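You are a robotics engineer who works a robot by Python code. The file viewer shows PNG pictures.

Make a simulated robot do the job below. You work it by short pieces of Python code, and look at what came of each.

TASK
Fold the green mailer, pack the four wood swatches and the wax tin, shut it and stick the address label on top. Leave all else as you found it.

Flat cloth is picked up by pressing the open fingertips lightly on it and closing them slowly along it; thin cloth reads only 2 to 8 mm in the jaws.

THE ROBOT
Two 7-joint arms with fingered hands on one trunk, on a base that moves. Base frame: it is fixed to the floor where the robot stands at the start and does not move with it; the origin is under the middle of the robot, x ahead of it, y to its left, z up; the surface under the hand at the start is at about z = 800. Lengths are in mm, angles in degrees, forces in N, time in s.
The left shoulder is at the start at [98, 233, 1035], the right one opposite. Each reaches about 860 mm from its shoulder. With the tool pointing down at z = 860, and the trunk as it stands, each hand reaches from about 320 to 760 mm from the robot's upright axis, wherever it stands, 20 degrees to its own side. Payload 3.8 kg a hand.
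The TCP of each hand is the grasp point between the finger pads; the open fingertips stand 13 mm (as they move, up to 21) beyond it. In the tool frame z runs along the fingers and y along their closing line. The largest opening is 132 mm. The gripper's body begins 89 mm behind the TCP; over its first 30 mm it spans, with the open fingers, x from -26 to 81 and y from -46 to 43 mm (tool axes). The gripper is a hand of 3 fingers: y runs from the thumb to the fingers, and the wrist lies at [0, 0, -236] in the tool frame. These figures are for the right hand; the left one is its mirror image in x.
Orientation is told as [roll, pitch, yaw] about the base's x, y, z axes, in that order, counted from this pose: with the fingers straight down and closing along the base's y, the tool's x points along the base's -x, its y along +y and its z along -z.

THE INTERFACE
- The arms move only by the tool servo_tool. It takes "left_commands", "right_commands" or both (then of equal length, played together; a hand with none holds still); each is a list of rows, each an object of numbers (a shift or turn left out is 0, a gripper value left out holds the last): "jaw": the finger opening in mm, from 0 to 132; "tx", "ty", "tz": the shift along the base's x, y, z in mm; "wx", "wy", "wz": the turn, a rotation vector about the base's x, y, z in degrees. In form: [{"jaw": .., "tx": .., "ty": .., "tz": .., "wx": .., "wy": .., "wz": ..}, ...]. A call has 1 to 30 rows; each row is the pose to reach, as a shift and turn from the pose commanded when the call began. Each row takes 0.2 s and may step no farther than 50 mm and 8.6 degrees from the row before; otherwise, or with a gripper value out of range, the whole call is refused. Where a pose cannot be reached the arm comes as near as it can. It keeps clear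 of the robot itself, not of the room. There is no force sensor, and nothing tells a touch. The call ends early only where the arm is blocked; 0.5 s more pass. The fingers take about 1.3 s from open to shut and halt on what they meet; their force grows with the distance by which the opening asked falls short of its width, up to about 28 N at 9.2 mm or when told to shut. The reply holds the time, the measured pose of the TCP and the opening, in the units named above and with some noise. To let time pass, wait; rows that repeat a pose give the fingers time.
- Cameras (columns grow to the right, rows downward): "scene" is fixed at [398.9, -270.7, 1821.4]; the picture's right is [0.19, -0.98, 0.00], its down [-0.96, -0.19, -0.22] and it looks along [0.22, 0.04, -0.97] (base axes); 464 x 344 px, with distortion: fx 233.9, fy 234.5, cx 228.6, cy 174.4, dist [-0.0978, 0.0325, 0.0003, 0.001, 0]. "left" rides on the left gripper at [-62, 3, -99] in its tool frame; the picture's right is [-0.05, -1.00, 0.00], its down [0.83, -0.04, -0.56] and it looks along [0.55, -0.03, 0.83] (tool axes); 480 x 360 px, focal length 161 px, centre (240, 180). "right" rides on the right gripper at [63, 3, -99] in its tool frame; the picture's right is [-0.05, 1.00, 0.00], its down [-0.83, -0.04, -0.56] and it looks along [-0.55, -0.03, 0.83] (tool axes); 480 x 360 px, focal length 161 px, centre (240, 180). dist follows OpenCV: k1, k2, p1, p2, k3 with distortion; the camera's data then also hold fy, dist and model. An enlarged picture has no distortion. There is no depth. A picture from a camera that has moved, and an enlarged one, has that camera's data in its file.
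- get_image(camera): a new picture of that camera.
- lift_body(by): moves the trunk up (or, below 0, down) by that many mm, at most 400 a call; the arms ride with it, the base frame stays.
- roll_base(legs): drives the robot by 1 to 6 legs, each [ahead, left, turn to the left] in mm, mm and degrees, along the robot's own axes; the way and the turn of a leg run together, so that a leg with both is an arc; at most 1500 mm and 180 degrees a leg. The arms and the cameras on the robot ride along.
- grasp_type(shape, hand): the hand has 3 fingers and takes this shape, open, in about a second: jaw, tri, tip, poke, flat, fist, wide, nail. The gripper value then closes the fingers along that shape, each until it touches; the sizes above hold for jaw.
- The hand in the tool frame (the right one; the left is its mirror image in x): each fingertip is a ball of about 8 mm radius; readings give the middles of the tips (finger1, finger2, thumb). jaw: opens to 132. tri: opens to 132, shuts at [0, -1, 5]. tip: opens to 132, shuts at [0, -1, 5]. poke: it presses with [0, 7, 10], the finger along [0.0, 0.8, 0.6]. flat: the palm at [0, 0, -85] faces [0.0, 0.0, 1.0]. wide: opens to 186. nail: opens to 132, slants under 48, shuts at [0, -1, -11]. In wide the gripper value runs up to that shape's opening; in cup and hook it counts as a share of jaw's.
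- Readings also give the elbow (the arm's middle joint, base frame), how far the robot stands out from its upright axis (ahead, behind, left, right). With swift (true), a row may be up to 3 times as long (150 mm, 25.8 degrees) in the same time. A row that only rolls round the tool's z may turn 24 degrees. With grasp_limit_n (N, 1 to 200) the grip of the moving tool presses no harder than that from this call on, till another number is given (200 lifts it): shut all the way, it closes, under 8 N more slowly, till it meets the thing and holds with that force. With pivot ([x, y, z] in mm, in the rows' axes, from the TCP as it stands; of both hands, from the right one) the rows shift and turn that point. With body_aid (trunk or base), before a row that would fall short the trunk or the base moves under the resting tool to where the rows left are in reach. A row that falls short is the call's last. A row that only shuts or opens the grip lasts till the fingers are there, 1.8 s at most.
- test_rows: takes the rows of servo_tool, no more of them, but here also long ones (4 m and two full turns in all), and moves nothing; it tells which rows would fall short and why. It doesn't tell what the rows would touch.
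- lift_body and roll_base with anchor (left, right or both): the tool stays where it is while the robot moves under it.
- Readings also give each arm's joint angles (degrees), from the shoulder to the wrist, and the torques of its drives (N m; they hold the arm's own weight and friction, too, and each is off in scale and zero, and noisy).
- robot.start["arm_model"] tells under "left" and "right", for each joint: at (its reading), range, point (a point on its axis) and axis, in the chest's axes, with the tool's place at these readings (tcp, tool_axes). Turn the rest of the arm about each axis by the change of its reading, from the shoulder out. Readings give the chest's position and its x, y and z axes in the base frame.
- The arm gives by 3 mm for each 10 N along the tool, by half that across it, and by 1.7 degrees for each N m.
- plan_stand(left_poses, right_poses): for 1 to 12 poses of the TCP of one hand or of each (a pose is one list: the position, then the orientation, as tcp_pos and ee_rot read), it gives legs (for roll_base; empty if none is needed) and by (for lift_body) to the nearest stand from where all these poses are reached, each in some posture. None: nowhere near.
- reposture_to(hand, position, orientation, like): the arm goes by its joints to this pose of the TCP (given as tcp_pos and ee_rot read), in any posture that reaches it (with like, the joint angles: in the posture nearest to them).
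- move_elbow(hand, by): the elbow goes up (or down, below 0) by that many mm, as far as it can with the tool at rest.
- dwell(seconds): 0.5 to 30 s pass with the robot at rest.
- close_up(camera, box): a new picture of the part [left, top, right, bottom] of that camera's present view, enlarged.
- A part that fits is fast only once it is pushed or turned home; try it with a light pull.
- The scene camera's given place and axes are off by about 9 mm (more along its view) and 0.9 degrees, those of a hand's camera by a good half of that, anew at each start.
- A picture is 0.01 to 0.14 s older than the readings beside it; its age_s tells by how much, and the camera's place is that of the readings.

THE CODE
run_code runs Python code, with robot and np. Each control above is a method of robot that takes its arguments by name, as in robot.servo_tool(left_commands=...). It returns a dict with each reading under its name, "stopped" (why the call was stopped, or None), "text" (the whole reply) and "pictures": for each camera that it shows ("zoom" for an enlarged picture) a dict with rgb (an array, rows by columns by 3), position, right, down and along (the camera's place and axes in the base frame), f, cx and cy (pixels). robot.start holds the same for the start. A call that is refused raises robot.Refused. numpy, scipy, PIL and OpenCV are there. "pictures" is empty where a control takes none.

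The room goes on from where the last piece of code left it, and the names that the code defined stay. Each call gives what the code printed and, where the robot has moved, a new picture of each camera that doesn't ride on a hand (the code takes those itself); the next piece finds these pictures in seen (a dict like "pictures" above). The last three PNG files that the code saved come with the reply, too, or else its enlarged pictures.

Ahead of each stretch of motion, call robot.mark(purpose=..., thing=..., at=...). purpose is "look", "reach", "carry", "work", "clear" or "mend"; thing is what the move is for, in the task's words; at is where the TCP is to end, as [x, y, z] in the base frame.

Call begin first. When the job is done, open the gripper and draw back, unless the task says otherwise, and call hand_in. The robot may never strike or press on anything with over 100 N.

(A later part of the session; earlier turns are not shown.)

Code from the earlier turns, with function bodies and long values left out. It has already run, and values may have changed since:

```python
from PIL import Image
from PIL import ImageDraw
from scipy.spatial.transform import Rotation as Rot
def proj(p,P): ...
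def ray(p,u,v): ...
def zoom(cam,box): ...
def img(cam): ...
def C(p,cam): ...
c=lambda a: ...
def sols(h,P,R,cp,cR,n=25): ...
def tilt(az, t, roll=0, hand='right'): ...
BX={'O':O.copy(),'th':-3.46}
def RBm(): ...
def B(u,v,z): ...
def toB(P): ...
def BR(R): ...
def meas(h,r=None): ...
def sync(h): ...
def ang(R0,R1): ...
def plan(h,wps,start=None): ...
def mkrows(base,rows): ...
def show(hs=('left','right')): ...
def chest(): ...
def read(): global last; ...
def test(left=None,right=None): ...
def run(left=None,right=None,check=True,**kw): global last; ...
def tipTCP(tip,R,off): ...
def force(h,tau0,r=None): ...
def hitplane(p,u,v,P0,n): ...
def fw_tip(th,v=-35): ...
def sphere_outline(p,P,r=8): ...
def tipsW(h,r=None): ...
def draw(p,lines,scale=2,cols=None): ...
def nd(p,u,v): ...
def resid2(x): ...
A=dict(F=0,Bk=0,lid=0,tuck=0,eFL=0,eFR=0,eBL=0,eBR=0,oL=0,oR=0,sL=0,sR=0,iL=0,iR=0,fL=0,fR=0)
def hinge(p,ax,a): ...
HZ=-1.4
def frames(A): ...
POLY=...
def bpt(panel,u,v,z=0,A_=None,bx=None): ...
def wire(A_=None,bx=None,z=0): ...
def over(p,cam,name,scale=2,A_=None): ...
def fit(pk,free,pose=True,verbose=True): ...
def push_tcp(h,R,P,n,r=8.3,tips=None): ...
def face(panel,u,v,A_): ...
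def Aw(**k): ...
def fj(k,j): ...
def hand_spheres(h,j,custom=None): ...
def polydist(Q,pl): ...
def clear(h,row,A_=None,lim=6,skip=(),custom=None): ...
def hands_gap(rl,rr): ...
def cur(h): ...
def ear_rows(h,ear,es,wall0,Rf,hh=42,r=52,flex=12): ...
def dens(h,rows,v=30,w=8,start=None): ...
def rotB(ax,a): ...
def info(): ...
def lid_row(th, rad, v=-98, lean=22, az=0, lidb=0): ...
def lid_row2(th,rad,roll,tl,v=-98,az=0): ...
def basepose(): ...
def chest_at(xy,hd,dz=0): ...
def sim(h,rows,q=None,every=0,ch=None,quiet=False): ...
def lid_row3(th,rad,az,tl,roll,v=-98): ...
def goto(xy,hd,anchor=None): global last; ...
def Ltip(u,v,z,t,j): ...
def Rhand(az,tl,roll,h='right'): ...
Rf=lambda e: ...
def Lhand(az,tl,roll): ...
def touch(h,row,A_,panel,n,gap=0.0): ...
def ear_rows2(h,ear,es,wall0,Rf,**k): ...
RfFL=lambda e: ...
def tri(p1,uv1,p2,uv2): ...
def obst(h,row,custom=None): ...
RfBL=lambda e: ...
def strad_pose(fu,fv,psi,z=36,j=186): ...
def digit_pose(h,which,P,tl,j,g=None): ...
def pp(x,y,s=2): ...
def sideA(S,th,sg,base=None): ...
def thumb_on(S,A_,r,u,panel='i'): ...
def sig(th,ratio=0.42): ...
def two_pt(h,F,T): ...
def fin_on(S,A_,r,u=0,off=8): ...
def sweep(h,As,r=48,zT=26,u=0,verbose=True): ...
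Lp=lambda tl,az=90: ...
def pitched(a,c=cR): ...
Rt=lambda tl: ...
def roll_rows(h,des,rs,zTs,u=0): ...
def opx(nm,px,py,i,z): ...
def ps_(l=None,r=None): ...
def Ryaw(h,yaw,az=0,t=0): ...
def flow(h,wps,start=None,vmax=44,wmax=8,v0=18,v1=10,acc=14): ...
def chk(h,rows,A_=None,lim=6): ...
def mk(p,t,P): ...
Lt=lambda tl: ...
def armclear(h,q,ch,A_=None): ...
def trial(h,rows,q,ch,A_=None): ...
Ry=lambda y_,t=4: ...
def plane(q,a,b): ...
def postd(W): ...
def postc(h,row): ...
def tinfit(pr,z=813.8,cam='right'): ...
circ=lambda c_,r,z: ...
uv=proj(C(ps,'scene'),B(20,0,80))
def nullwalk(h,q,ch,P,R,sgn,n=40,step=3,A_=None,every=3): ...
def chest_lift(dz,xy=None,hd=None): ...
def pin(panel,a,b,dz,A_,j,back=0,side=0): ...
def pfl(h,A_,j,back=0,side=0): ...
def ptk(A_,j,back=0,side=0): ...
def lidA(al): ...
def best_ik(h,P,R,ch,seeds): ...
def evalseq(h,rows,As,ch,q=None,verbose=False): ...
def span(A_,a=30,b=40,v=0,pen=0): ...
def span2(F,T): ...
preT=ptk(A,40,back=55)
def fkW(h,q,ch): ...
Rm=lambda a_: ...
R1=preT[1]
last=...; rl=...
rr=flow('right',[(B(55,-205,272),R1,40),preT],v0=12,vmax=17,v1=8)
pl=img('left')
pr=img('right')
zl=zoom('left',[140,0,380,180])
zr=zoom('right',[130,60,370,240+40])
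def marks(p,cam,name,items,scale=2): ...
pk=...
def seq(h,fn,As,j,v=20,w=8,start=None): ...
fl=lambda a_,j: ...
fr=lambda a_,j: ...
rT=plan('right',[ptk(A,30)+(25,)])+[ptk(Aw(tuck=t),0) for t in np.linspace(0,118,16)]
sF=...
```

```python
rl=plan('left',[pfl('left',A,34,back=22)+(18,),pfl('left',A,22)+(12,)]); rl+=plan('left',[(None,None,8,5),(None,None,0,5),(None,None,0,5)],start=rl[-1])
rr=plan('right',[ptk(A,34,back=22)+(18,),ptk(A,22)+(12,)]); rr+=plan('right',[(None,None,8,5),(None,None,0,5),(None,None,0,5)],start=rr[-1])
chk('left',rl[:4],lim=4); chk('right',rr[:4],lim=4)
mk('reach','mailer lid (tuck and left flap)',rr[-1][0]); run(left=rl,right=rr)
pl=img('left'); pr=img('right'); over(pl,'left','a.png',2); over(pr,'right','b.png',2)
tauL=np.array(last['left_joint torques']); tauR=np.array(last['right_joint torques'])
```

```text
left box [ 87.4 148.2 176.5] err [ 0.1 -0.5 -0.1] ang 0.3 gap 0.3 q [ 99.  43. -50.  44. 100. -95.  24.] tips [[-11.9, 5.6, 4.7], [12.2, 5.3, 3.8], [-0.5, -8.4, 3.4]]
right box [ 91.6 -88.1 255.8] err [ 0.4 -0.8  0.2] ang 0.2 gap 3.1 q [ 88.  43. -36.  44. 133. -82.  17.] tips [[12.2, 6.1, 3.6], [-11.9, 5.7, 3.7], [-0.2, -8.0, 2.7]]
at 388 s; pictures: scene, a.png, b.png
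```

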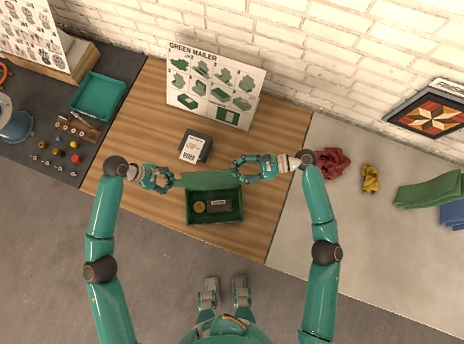

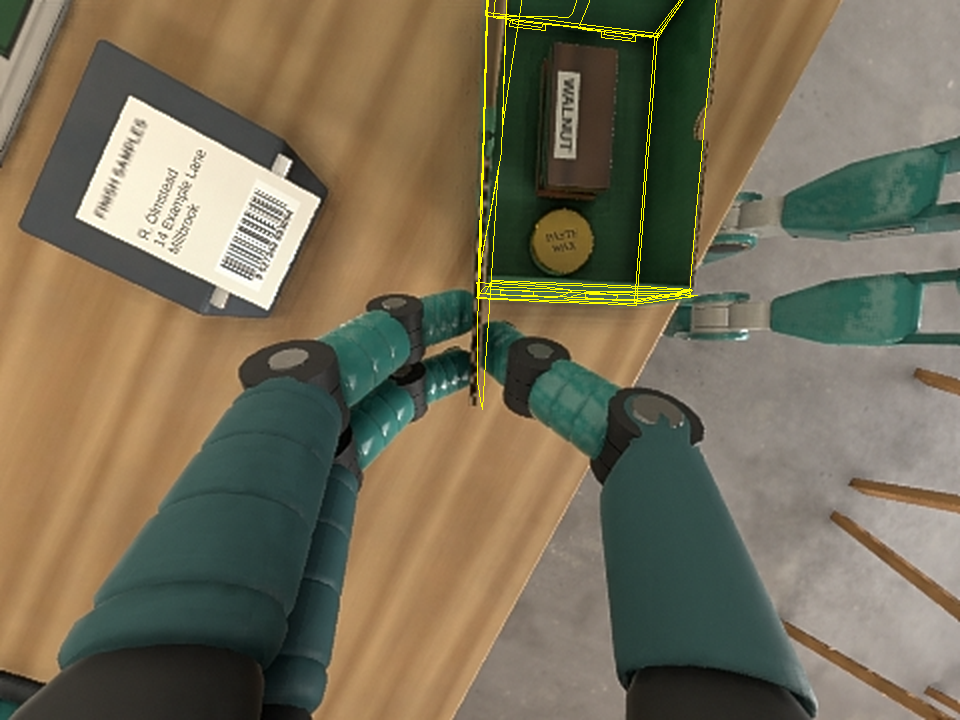

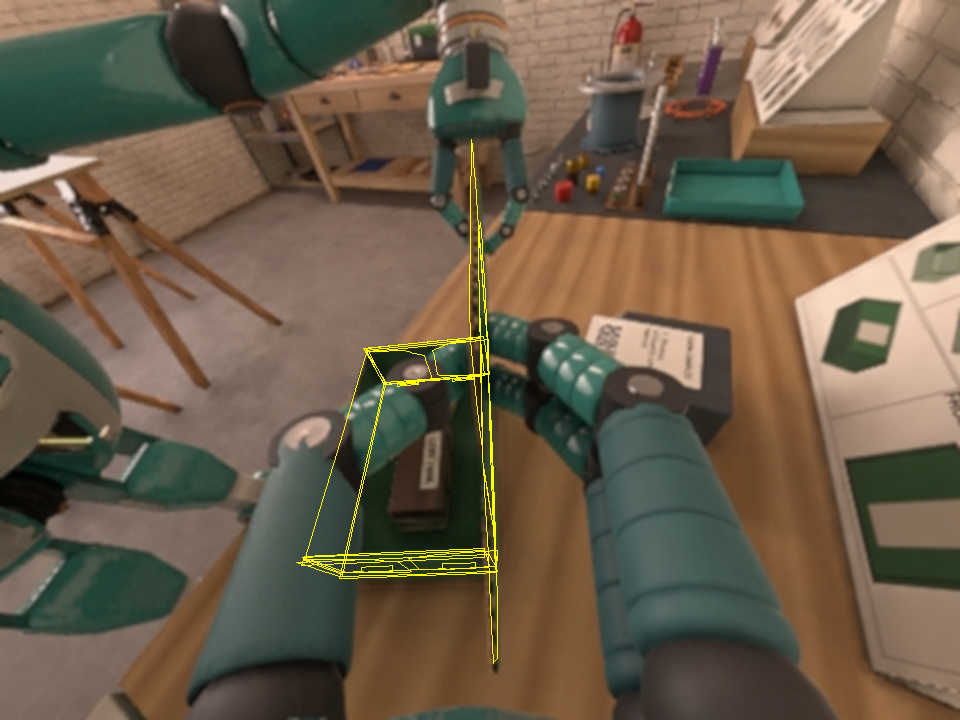

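```python
rr=[ptk(Aw(tuck=t),0) for t in (4,10,17,25,33,41,49,57,64,70)]
mk('work','fold the tuck',ptk(Aw(tuck=118),0)[0]); run(right=rr)
A['tuck']=70; print(force('left',tauL),force('right',tauR))
pl=img('left'); pr=img('right'); over(pl,'left','a.png',2); over(pr,'right','b.png',2)
zb=zoom('scene',[uv[0]-58,uv[1]-43,uv[0]+58,uv[1]+43]); over(zb,'scene','c.png',2)
```

```text
right box [ 51.1 -85.3 234.8] err [0.2 2.  4.1] ang 0.2 gap 2.7 q [ 61.  46. -18.  82. 122. -57. -39.] tips [[11.7, 7.7, 4.0], [-11.9, 5.3, 3.7], [-0.2, -7.1, 1.9]]
[-0.4 -0.8 -1.7] [2.4 5.2 9.3]
at 391 s; pictures: scene, a.png, b.png, c.png
```

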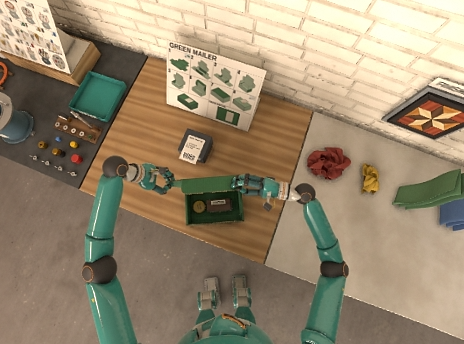

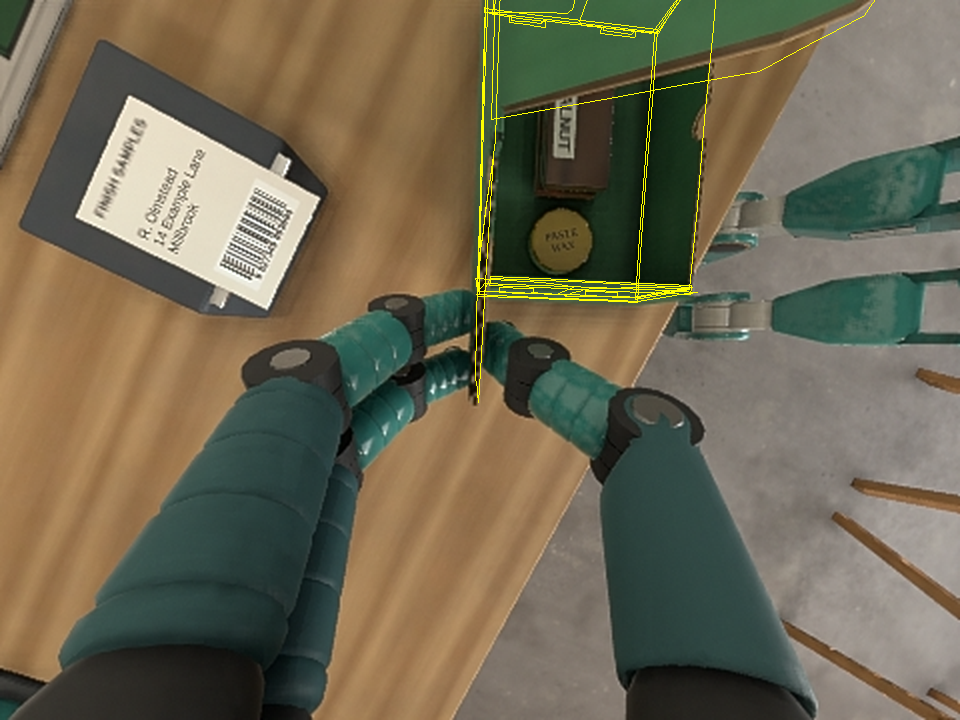

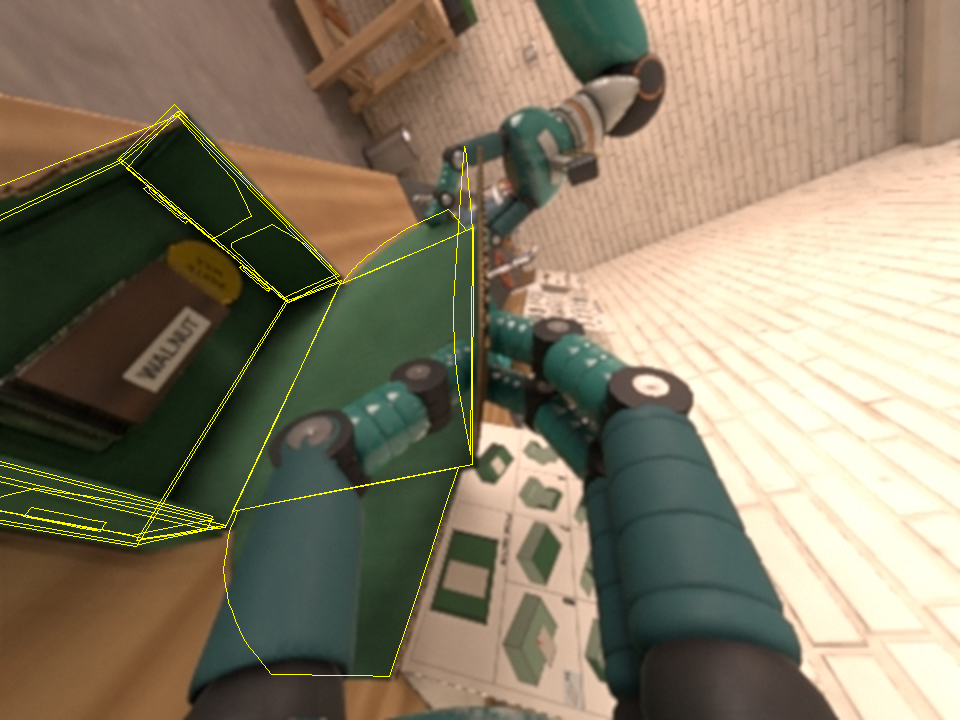

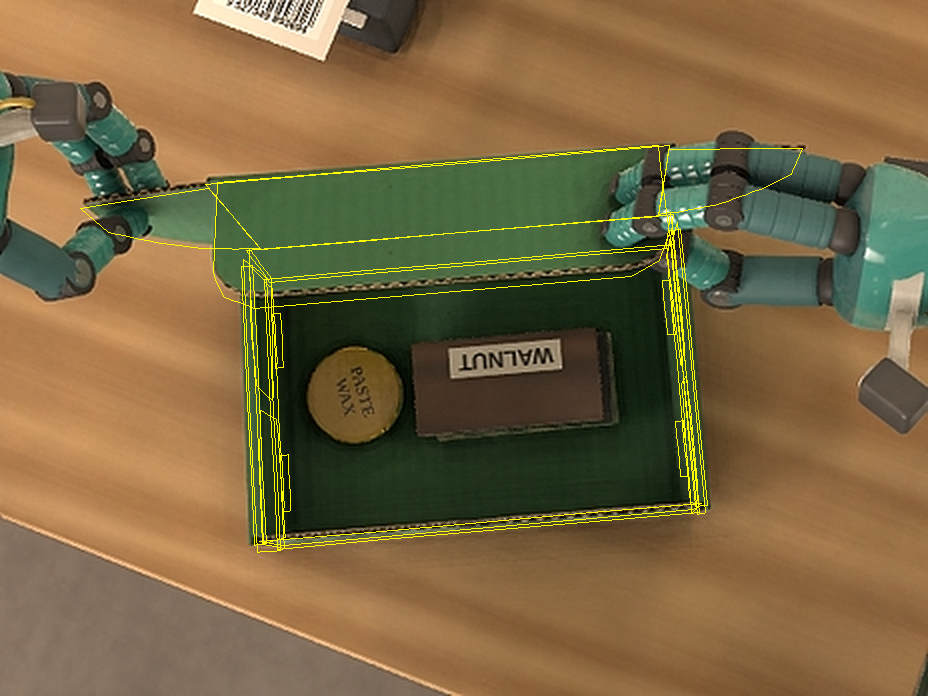

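```python
def ptk2(t,j,dz=3,back=0): 
    P,R,j=ptk(Aw(tuck=t),j,back); return (P+[0,0,dz],R,j)
rr=[ptk2(t,0,dz) for t,dz in ((76,1.5),(84,3),(92,3),(100,3),(108,3),(115,3),(120,3))]
print([clear('right',r,Aw(tuck=t),10,skip=('tuck',)) for r,t in ((rr[-1],120),)])
run(right=rr)
A['tuck']=116; print(force('left',tauL),force('right',tauR))
pl=img('left'); pr=img('right'); over(pl,'left','a.png',2); over(pr,'right','b.png',2)
zb=zoom('scene',[uv[0]-58,uv[1]-43,uv[0]+58,uv[1]+43]); over(zb,'scene','c.png',2)
```

```text
[{}]
right box [ 50.6 -87.7 201. ] err [-1.5 -0.3  2.1] ang 0.2 gap 3.0 q [  54.   31.   -4.   76.  121.  -64. -100.] tips [[11.7, 7.7, 4.0], [-11.9, 5.3, 3.7], [-0.2, -7.1, 1.9]]
[-0.4 -0.6 -0.5] [6.4 3.6 7.1]
at 393 s; pictures: scene, a.png, b.png, c.png
```

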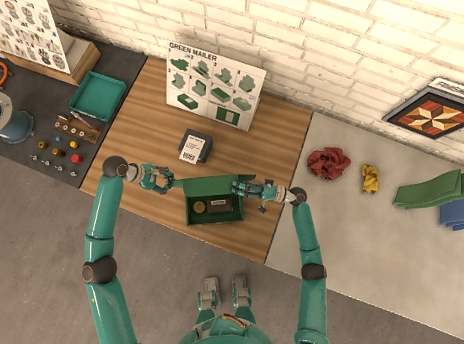

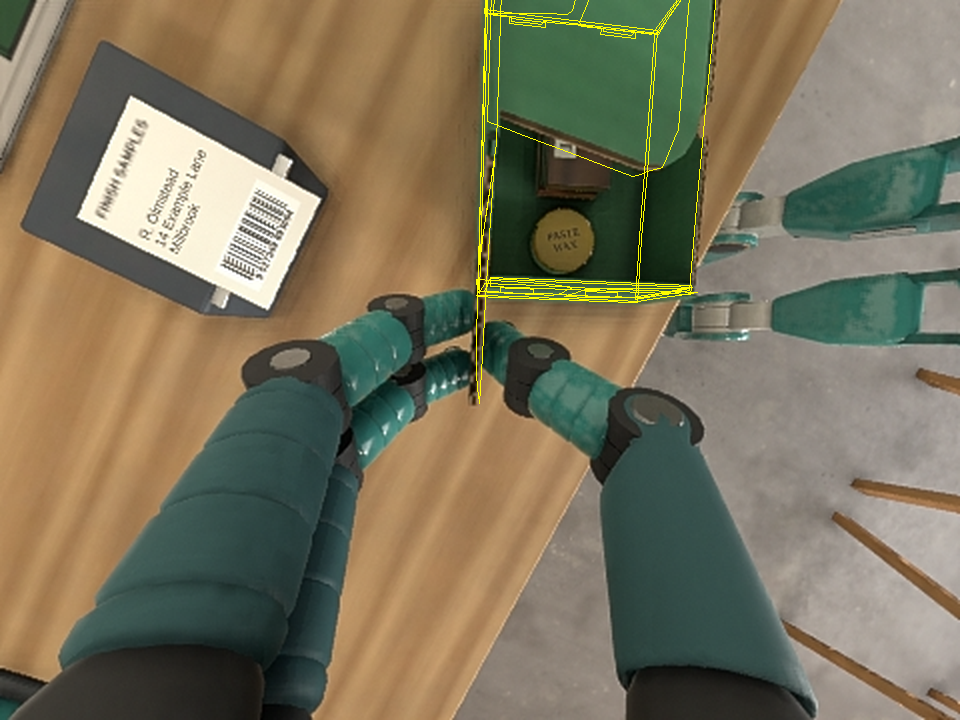

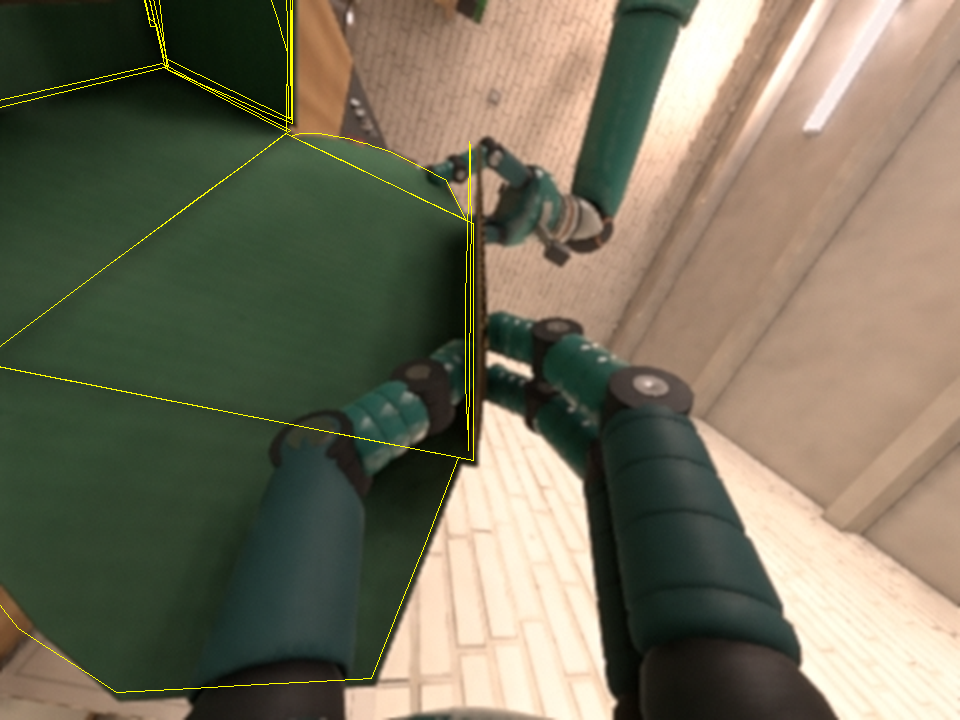

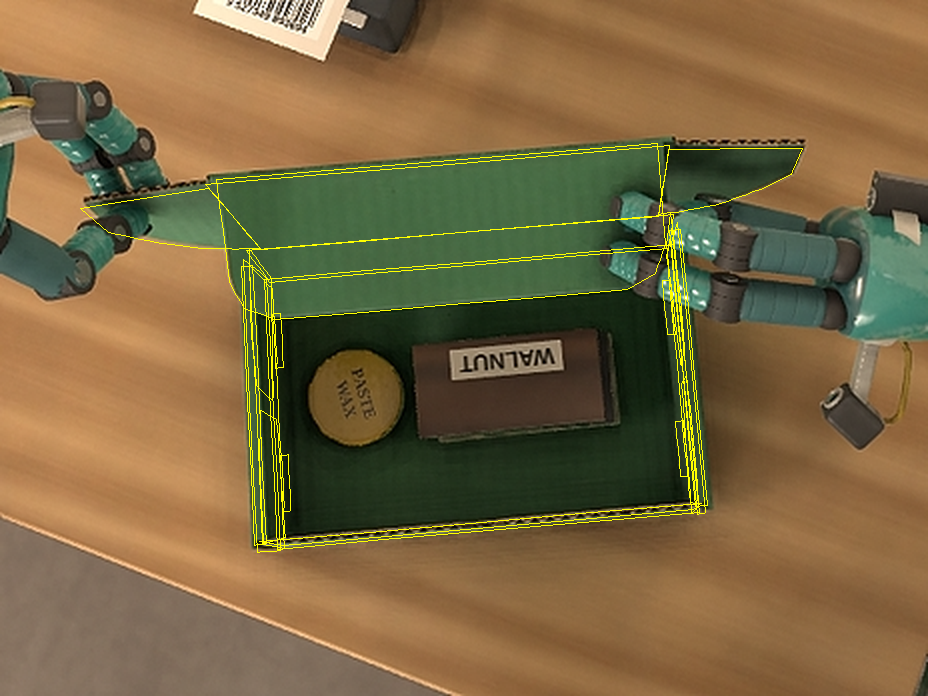

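```python
A['tuck']=60
r1=[ptk2(t,0,3.5) for t in (113,105,97,89,81,74,68)]; r1+=[ptk2(64,14,3.5),ptk2(62,28,3.5,back=4)]
preR=pfl('right',A,36,back=42)
slerp=lambda Ra,Rb,a_: Rot.from_rotvec(a_*Rot.from_matrix(Rb@Ra.T).as_rotvec()).as_matrix()@Ra
w1=ptk2(60,32,3.5,back=40)
r2=flow('right',[w1,(B(66,-160,240),slerp(w1[1],preR[1],0.5),36),(preR[0]+[0,0,6],slerp(w1[1],preR[1],0.95),36),pfl('right',A,34,back=26)],start=r1[-1],vmax=36,v0=16,v1=14)
print(len(r2),[toB(r[0]).round(0).tolist() for r in r2]); chk('right',r2,lim=8)
print(test(None,r1+r2)); sim('right',r1+r2,every=4)
```

```text
13 [[49.0, -108.0, 243.0], [46.0, -128.0, 246.0], [48.0, -138.0, 246.0], [51.0, -146.0, 245.0], [56.0, -153.0, 243.0], [61.0, -157.0, 242.0], [66.0, -160.0, 240.0], [73.0, -162.0, 238.0], [79.0, -165.0, 235.0], [85.0, -167.0, 231.0], [89.0, -168.0, 224.0], [89.0, -166.0, 214.0], [89.0, -161.0, 199.0]]
True
0 [ 54.  29.  -0.  78. 114. -66. -89.] 0.0 49
4 [ 57.  34.  -3.  83. 108. -65. -46.] 0.0 50
8 [ 61.  36.  -4.  81. 106. -70. -25.] 0.0 45
12 [ 64.  46.  -5.  81. 104. -76.  -7.] 0.0 39
16 [ 81.  51. -22.  70.  99. -87.  15.] 0.0 28
20 [101.  44. -44.  42.  97. -99.  22.] 0.0 16
right n 22 worst err, margin [ 0. 16.] end q [101.  43. -47.  41.  98. -98.  23.]
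at 393 s; pictures: scene
```

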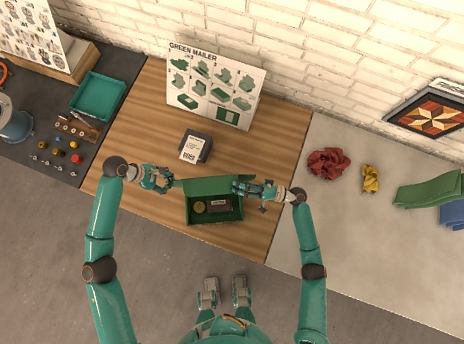

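```python
mk('clear','tuck',r1[-1][0]); run(right=r1)
mk('reach','right lid flap',pfl('right',A,0)[0]); run(right=r2)
pl=img('left'); pr=img('right'); over(pl,'left','a.png',2); over(pr,'right','b.png',2)
zb=zoom('scene',[uv[0]-58,uv[1]-43,uv[0]+58,uv[1]+43]); over(zb,'scene','c.png',2)
```

```text
right box [ 53.1 -91.8 241. ] err [ 0.5 -0.6  1.1] ang 0.3 gap 19.0 q [ 63.  48. -20.  81. 123. -58. -31.] tips [[12.1, 15.5, 4.1], [-12.2, 15.3, 4.5], [-0.2, -18.8, 3.6]]
right box [  87.5 -160.5  198.5] err [-1.1  0.3 -1. ] ang 0.4 gap 34.3 q [103.  44. -54.  40. 104. -96.  22.] tips [[12.0, 26.1, 4.6], [-11.8, 25.4, 4.9], [0.5, -26.7, 3.1]]
at 398 s; pictures: scene, a.png, b.png, c.png
```

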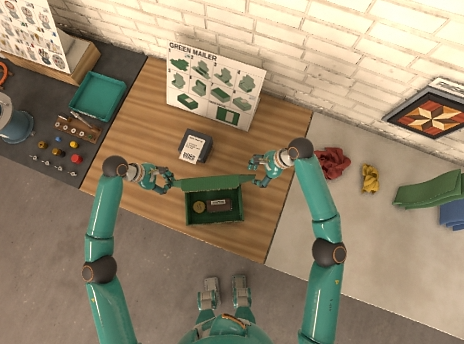

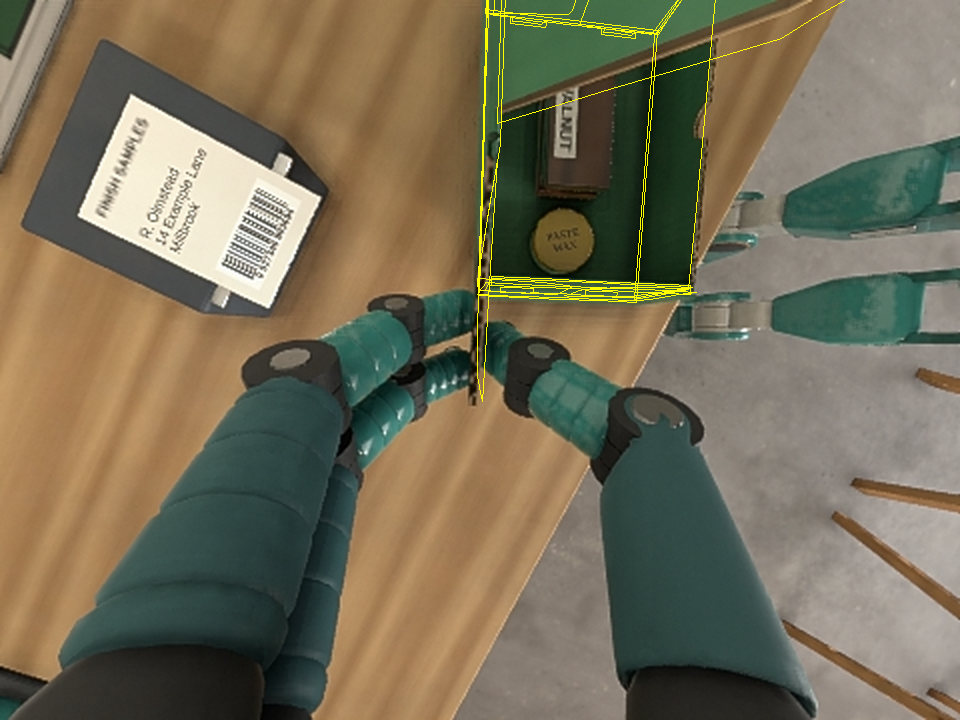

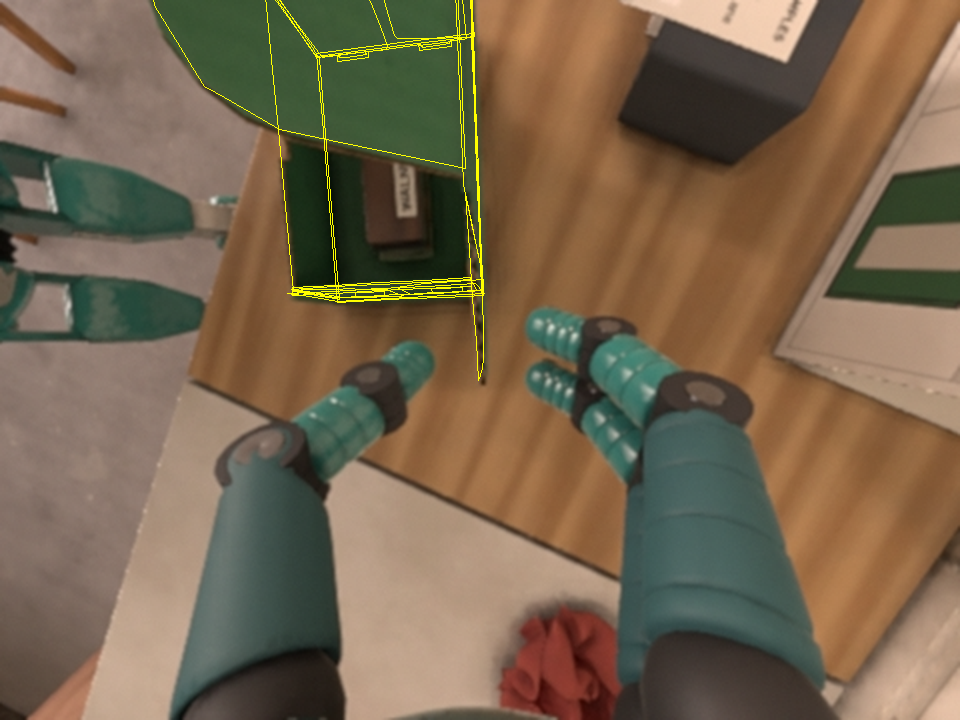

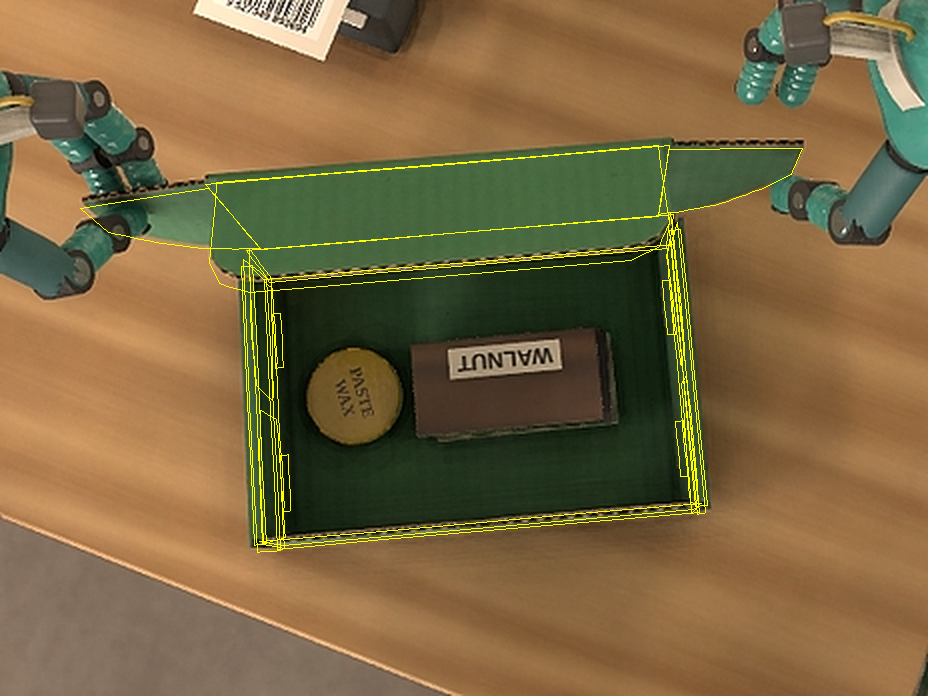

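```python
A['tuck']=57
rr=plan('right',[pfl('right',A,22)+(13,)]); rr+=plan('right',[(None,None,8,5),(None,None,0,5),(None,None,0,5)],start=rr[-1])
run(right=rr); tauL=np.array(last['left_joint torques']); tauR=np.array(last['right_joint torques'])
ts=(4,10,17,25,33,41,49,55)
rl=[pfl('left',Aw(fL=t),0) for t in ts]; rr=[pfl('right',Aw(fR=t),0) for t in ts]
mk('work','fold the lid flaps in',pfl('right',Aw(fR=96),0)[0]); run(left=rl,right=rr)
A['fL']=A['fR']=55
pl=img('left'); pr=img('right'); over(pl,'left','a.png',2); over(pr,'right','b.png',2)
zb=zoom('scene',[uv[0]-58,uv[1]-43,uv[0]+58,uv[1]+43]); over(zb,'scene','c.png',2)
```

```text
right box [  88.8 -148.   177.3] err [1.6 0.6 0.7] ang 0.4 gap 7.1 q [101.  43. -53.  43. 103. -94.  23.] tips [[12.4, 7.0, 3.3], [-12.2, 7.0, 3.9], [0.0, -6.6, 1.1]]
left box [ 50.9 131.7 179.2] err [0.4 1.9 0.6] ang 0.2 gap 0.9 q [ 92.  58. -53.  93.  81. -78. 110.] tips [[-11.9, 5.6, 4.7], [11.6, 6.7, 5.0], [0.2, -7.1, 3.1]]
right box [  50.4 -131.1  178.4] err [-0.1 -1.3 -0.2] ang 0.2 gap 6.8 q [ 97.  60. -61.  93.  85. -74. 110.] tips [[12.4, 7.0, 3.3], [-12.2, 7.0, 3.9], [0.0, -6.6, 1.1]]
at 402 s; pictures: scene, a.png, b.png, c.png
```

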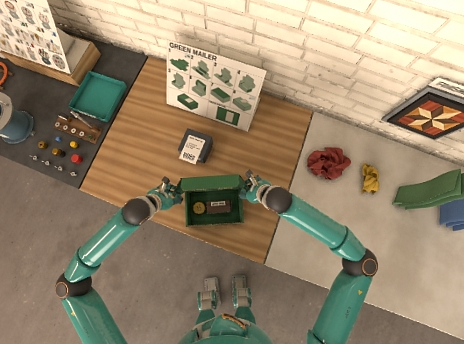

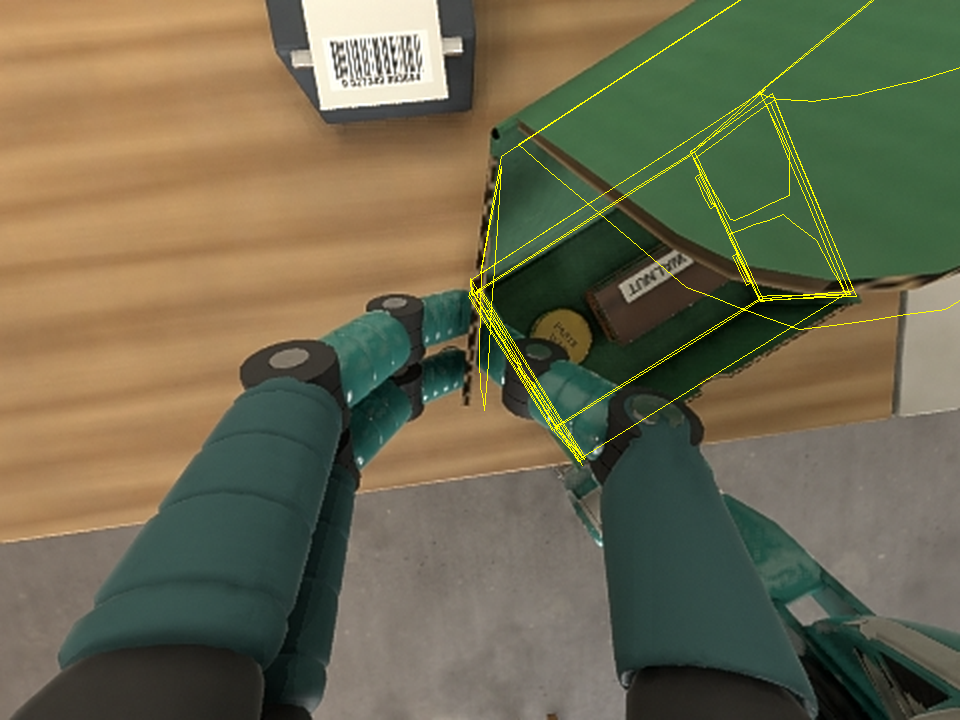

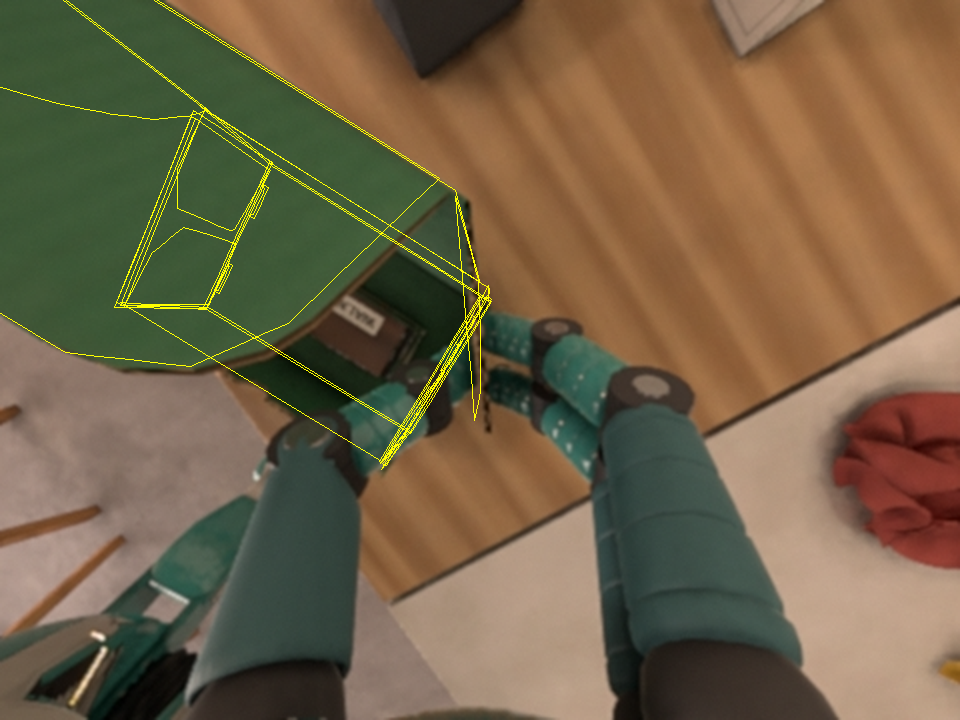

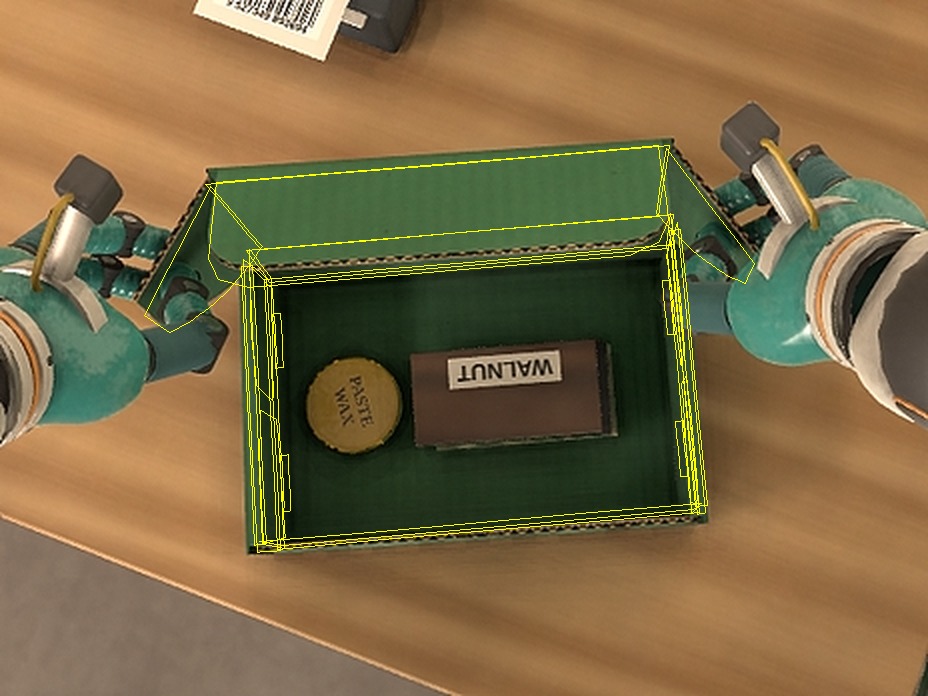

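```python
ts=(62,70,78,86,92,97)
rl=[pfl('left',Aw(fL=t),0) for t in ts]; rr=[pfl('right',Aw(fR=t),0) for t in ts]
print(hands_gap(rl[-1],rr[-1])); run(left=rl,right=rr)
A['fL']=A['fR']=95
pl=img('left'); pr=img('right'); over(pl,'left','a.png',2); over(pr,'right','b.png',2)
zb=zoom('scene',[uv[0]-58,uv[1]-43,uv[0]+58,uv[1]+43]); over(zb,'scene','c.png',2)
```

```text
('wrist', 'wrist', 75)
left box [ 42.7 100.1 178.8] err [-0.3  1.  -0.2] ang 0.2 gap 0.5 q [100.  47. -60.  94.  66. -94. 162.] tips [[-11.9, 5.6, 4.7], [11.6, 6.7, 5.0], [0.2, -7.1, 3.1]]
right box [ 42.2 -99.3 180.2] err [-0.8 -0.2  1.2] ang 0.5 gap 7.0 q [105.  49. -67.  95.  70. -89. 165.] tips [[12.0, 7.3, 3.9], [-12.2, 7.0, 3.9], [0.0, -6.6, 1.1]]
at 404 s; pictures: scene, a.png, b.png, c.png
```

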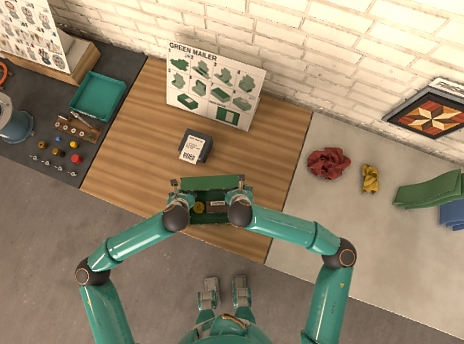

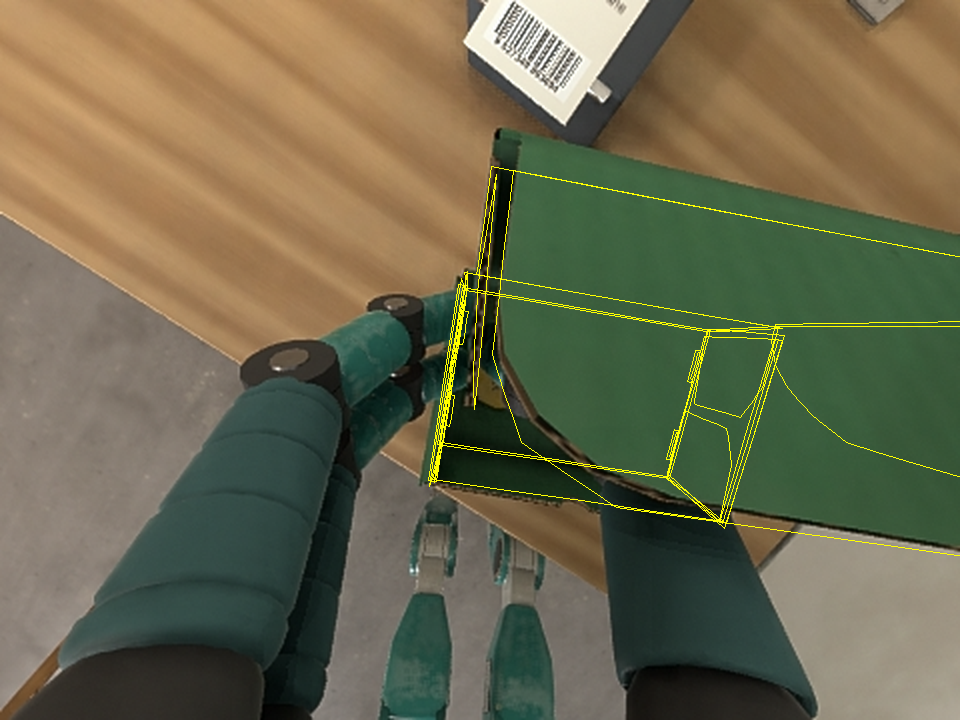

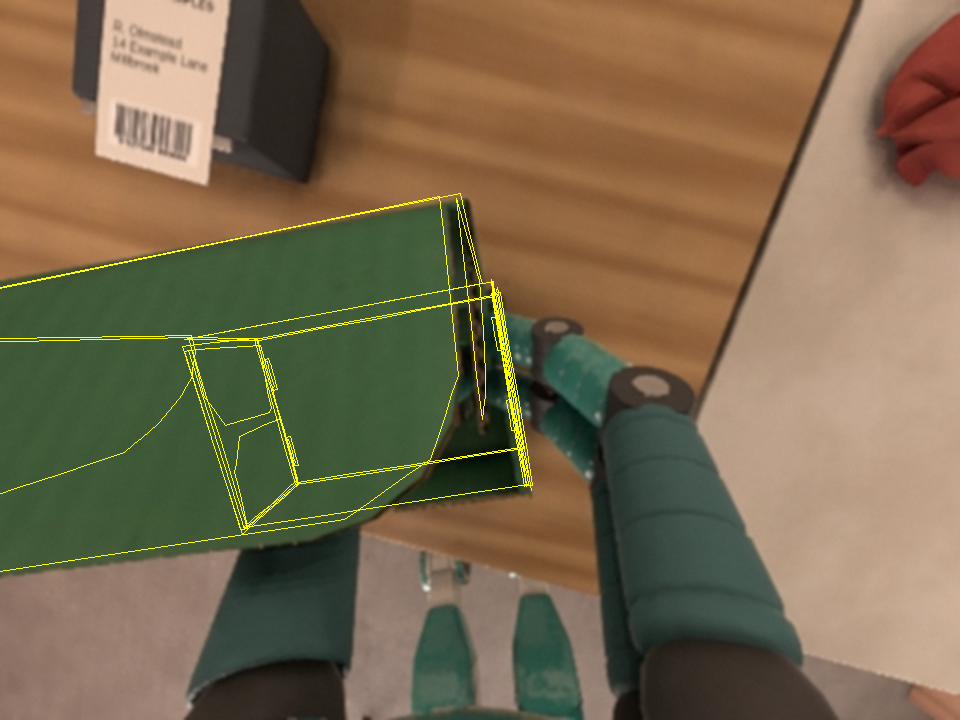

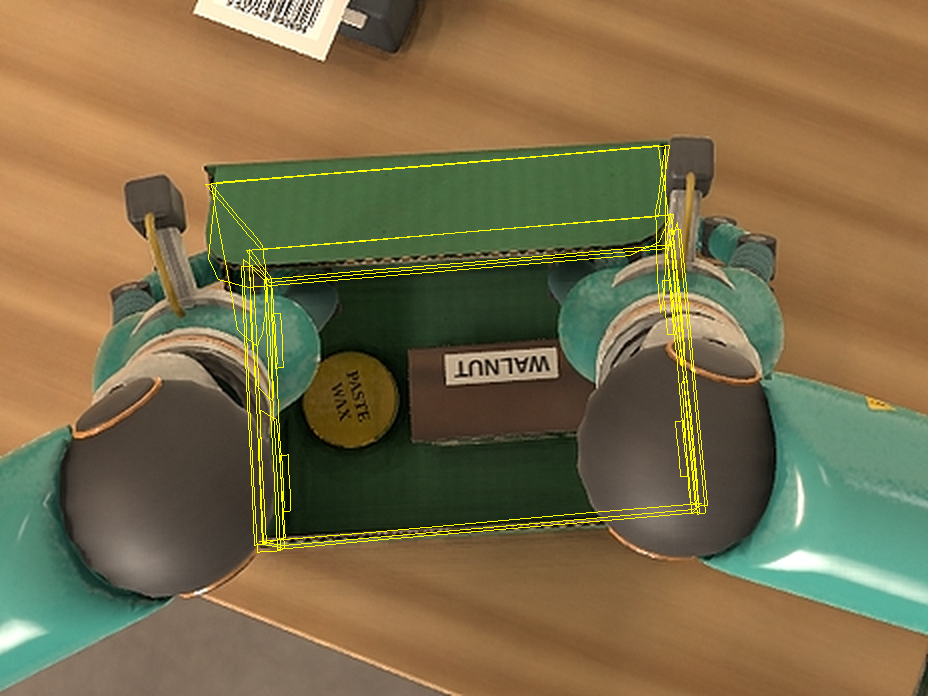

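```python
zl=zoom('left',[170,50,410,270]); zr=zoom('right',[80,80,320,290])
marks(zl,'left','a.png',[('lid',290.5,104.5),('fL',262,168),('F',-146.5,114),('F',-146.5,0)])
marks(zr,'right','b.png',[('lid',290.5,-104.5),('fR',262,-168),('F',-146.5,-114),('F',-146.5,0)])
print({k:np.round(np.array(POLY[k]),1).tolist() for k in ('F','Bk','oL','sL')})
```

```text
{'F': [[-74.0, -112.5], [-146.5, -112.5], [-146.5, 112.5], [-74.0, 112.5]], 'Bk': [[74.0, -112.5], [146.5, -112.5], [146.5, 112.5], [74.0, 112.5]], 'oL': [[-75.0, 115.4], [75.0, 115.4], [75.0, 189.0], [-75.0, 189.0]], 'sL': [[-71.3, 189.0], [71.3, 189.0], [71.3, 195.0], [-71.3, 195.0]]}
at 404 s; pictures: a.png, b.png
```

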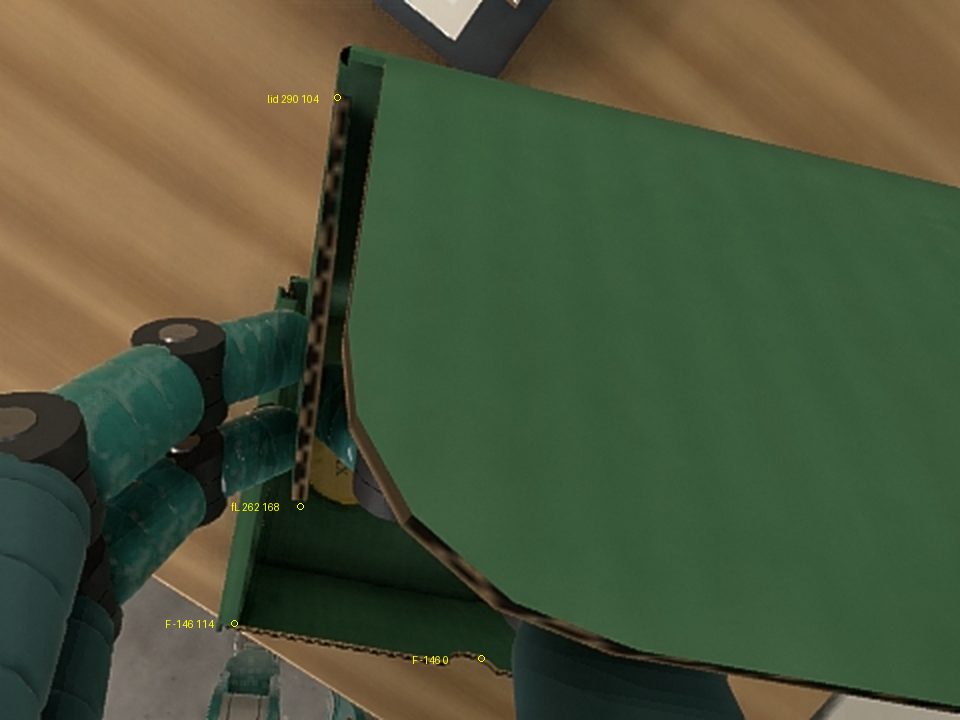

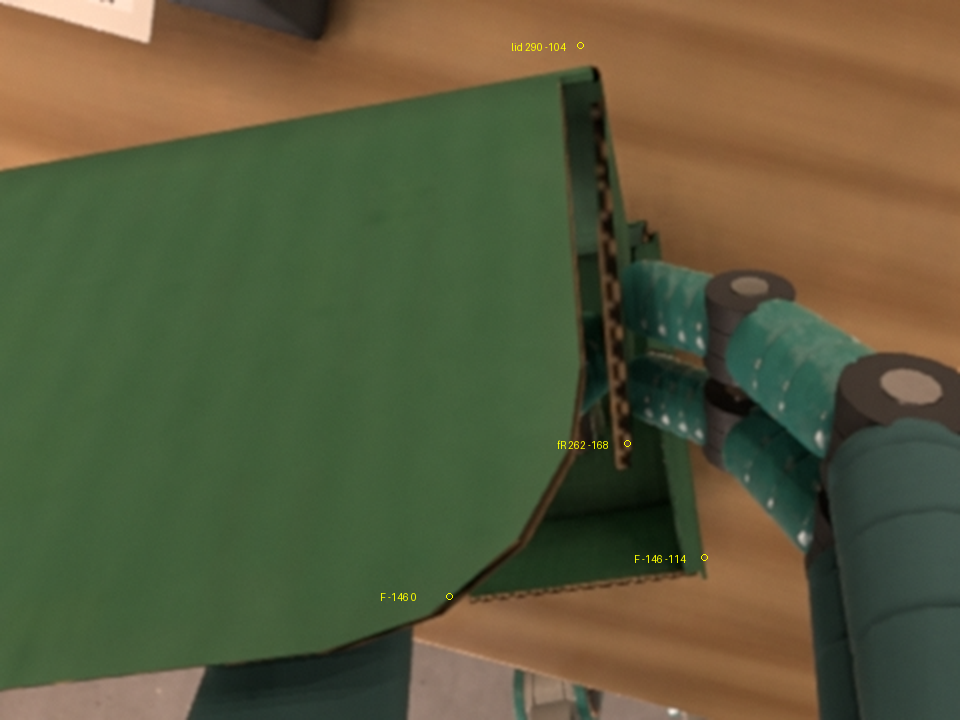

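```python
pk=[(zl,'left','lid',290.5,104.5,346,55,2),(zl,'left','fL',284,104.5,343,101,2),(zl,'left','fL',262,168,299,498,2),(zl,'left','F',-146.5,114,226,627,2),(zl,'left','F',-146.5,0,468,664,2),(zl,'left','Bk',146.5,112.5,293,280,2),
(zr,'right','lid',290.5,-104.5,595,73,2),(zr,'right','fR',284,-104.5,596,108,2),(zr,'right','fR',262,-168,623,467,2),(zr,'right','F',-146.5,-114,699,573,2),(zr,'right','Bk',146.5,-112.5,643,223,2)]
BX0=dict(BX); fit(pk,['Bk','lid','fL','fR'])
for p_,cam,pn,a_,b_,x_,y_,sc in pk:
    q=C(p_,cam); d=ray(q,*pp(x_,y_)); Pm=bpt(pn,a_,b_,HZ); t=(Pm-q['position'])@d; print(pn,a_,b_,((q['position']+t*d-Pm)@RBm()).round(1))
print(BX); show()
```

```text
shift [-4.7  0.8 -1.8] {'Bk': np.float64(84.4), 'lid': np.float64(1.0), 'fL': np.float64(95.5), 'fR': np.float64(95.3)} res [2.3 0.1 0.2 1.7 1.2 0.1 0.4 2.2 0.1 1.5 0.5]
lid 290.5 104.5 [2.  0.7 1. ]
fL 284 104.5 [0.1 0.  0.1]
fL 262 168 [-0.2 -0.   0. ]
F -146.5 114 [-1.3 -0.9  0.7]
F -146.5 0 [ 0.3  0.9 -0.6]
Bk 146.5 112.5 [0.1 0.  0. ]
lid 290.5 -104.5 [ 0.  -0.4 -0. ]
fR 284 -104.5 [-2.1  0.3 -0.6]
fR 262 -168 [ 0.1 -0.  -0. ]
F -146.5 -114 [ 0.9 -1.1 -0.5]
Bk 146.5 -112.5 [ 0.   0.5 -0. ]
{'O': array([ 449.60495855, -200.21180712,  803.1       ]), 'th': np.float64(14.754656305621985)}
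left box [ 43.8  99.4 178.8] err [-0.3  1.  -0.2] ang 0.2 gap 0.5 q [100.  47. -60.  94.  66. -94. 162.] tips [[-11.9, 5.6, 4.7], [11.6, 6.7, 5.0], [0.2, -7.1, 3.1]]
right box [ 49.7 -99.9 180.2] err [-0.8 -0.2  1.2] ang 0.5 gap 7.0 q [105.  49. -67.  95.  70. -89. 165.] tips [[12.0, 7.3, 3.9], [-12.2, 7.0, 3.9], [0.0, -6.6, 1.1]]
at 404 s; pictures: none, as the robot has not moved
```

```python
th=BX['th']; A0=dict(A); C0={h:cur(h) for h in ('left','right')}
def lidrow(h,A_,j=0):
    T=frames(A_)['lid']@np.linalg.inv(frames(A0)['lid']); P,R,_=C0[h]; p=(T@np.array([*toB(P),1]))[:3]
    return (B(*p),RBm()@T[:3,:3]@RBm().T@R,j)
def Aal(al):
    bk=np.interp(al,[60,94.6],[87,84.4]); return Aw(Bk=bk,lid=180-al-bk)
als=(91,86,80,74,68,63,59)
rl=[lidrow('left',Aal(a_)) for a_ in als]; rr=[lidrow('right',Aal(a_)) for a_ in als]
ext=(55,51,47,44)
print(test(rl+[lidrow('left',Aal(a_)) for a_ in ext],rr+[lidrow('right',Aal(a_)) for a_ in ext]))
print([clear('right',lidrow('right',Aal(a_),3),Aal(a_),25,skip=('fR','tuck','lid')) for a_ in (47,44)])
mk('work','shut the lid: flaps into the box',lidrow('right',Aal(47))[0]); run(left=rl,right=rr)
A.update(Aal(59))
pl=img('left'); pr=img('right'); over(pl,'left','a.png',2); over(pr,'right','b.png',2)
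zb=zoom('scene',[uv[0]-58,uv[1]-43,uv[0]+58,uv[1]+43]); over(zb,'scene','c.png',2)
```

```text
True
[{}, {'oR': ('f2_3', 22.6), 'sR': ('f2tip', 21.6), 'iR': ('f2tip', 21.6)}]
left box [-16.  100.1 139. ] err [-0.7  1.6  1.6] ang 0.4 gap 0.3 q [  69.   43.  -53.  129.    6. -101.  172.] tips [[-11.9, 5.6, 4.7], [11.6, 6.7, 5.0], [0.2, -7.1, 3.1]]
right box [-10.  -99.9 143.6] err [ 0.1 -0.3  2.5] ang 0.4 gap 6.0 q [  71.   42.  -55.  128.    7. -104.  173.] tips [[12.0, 7.3, 3.9], [-12.2, 7.0, 3.9], [0.2, -6.8, 1.7]]
at 406 s; pictures: scene, a.png, b.png, c.png
```

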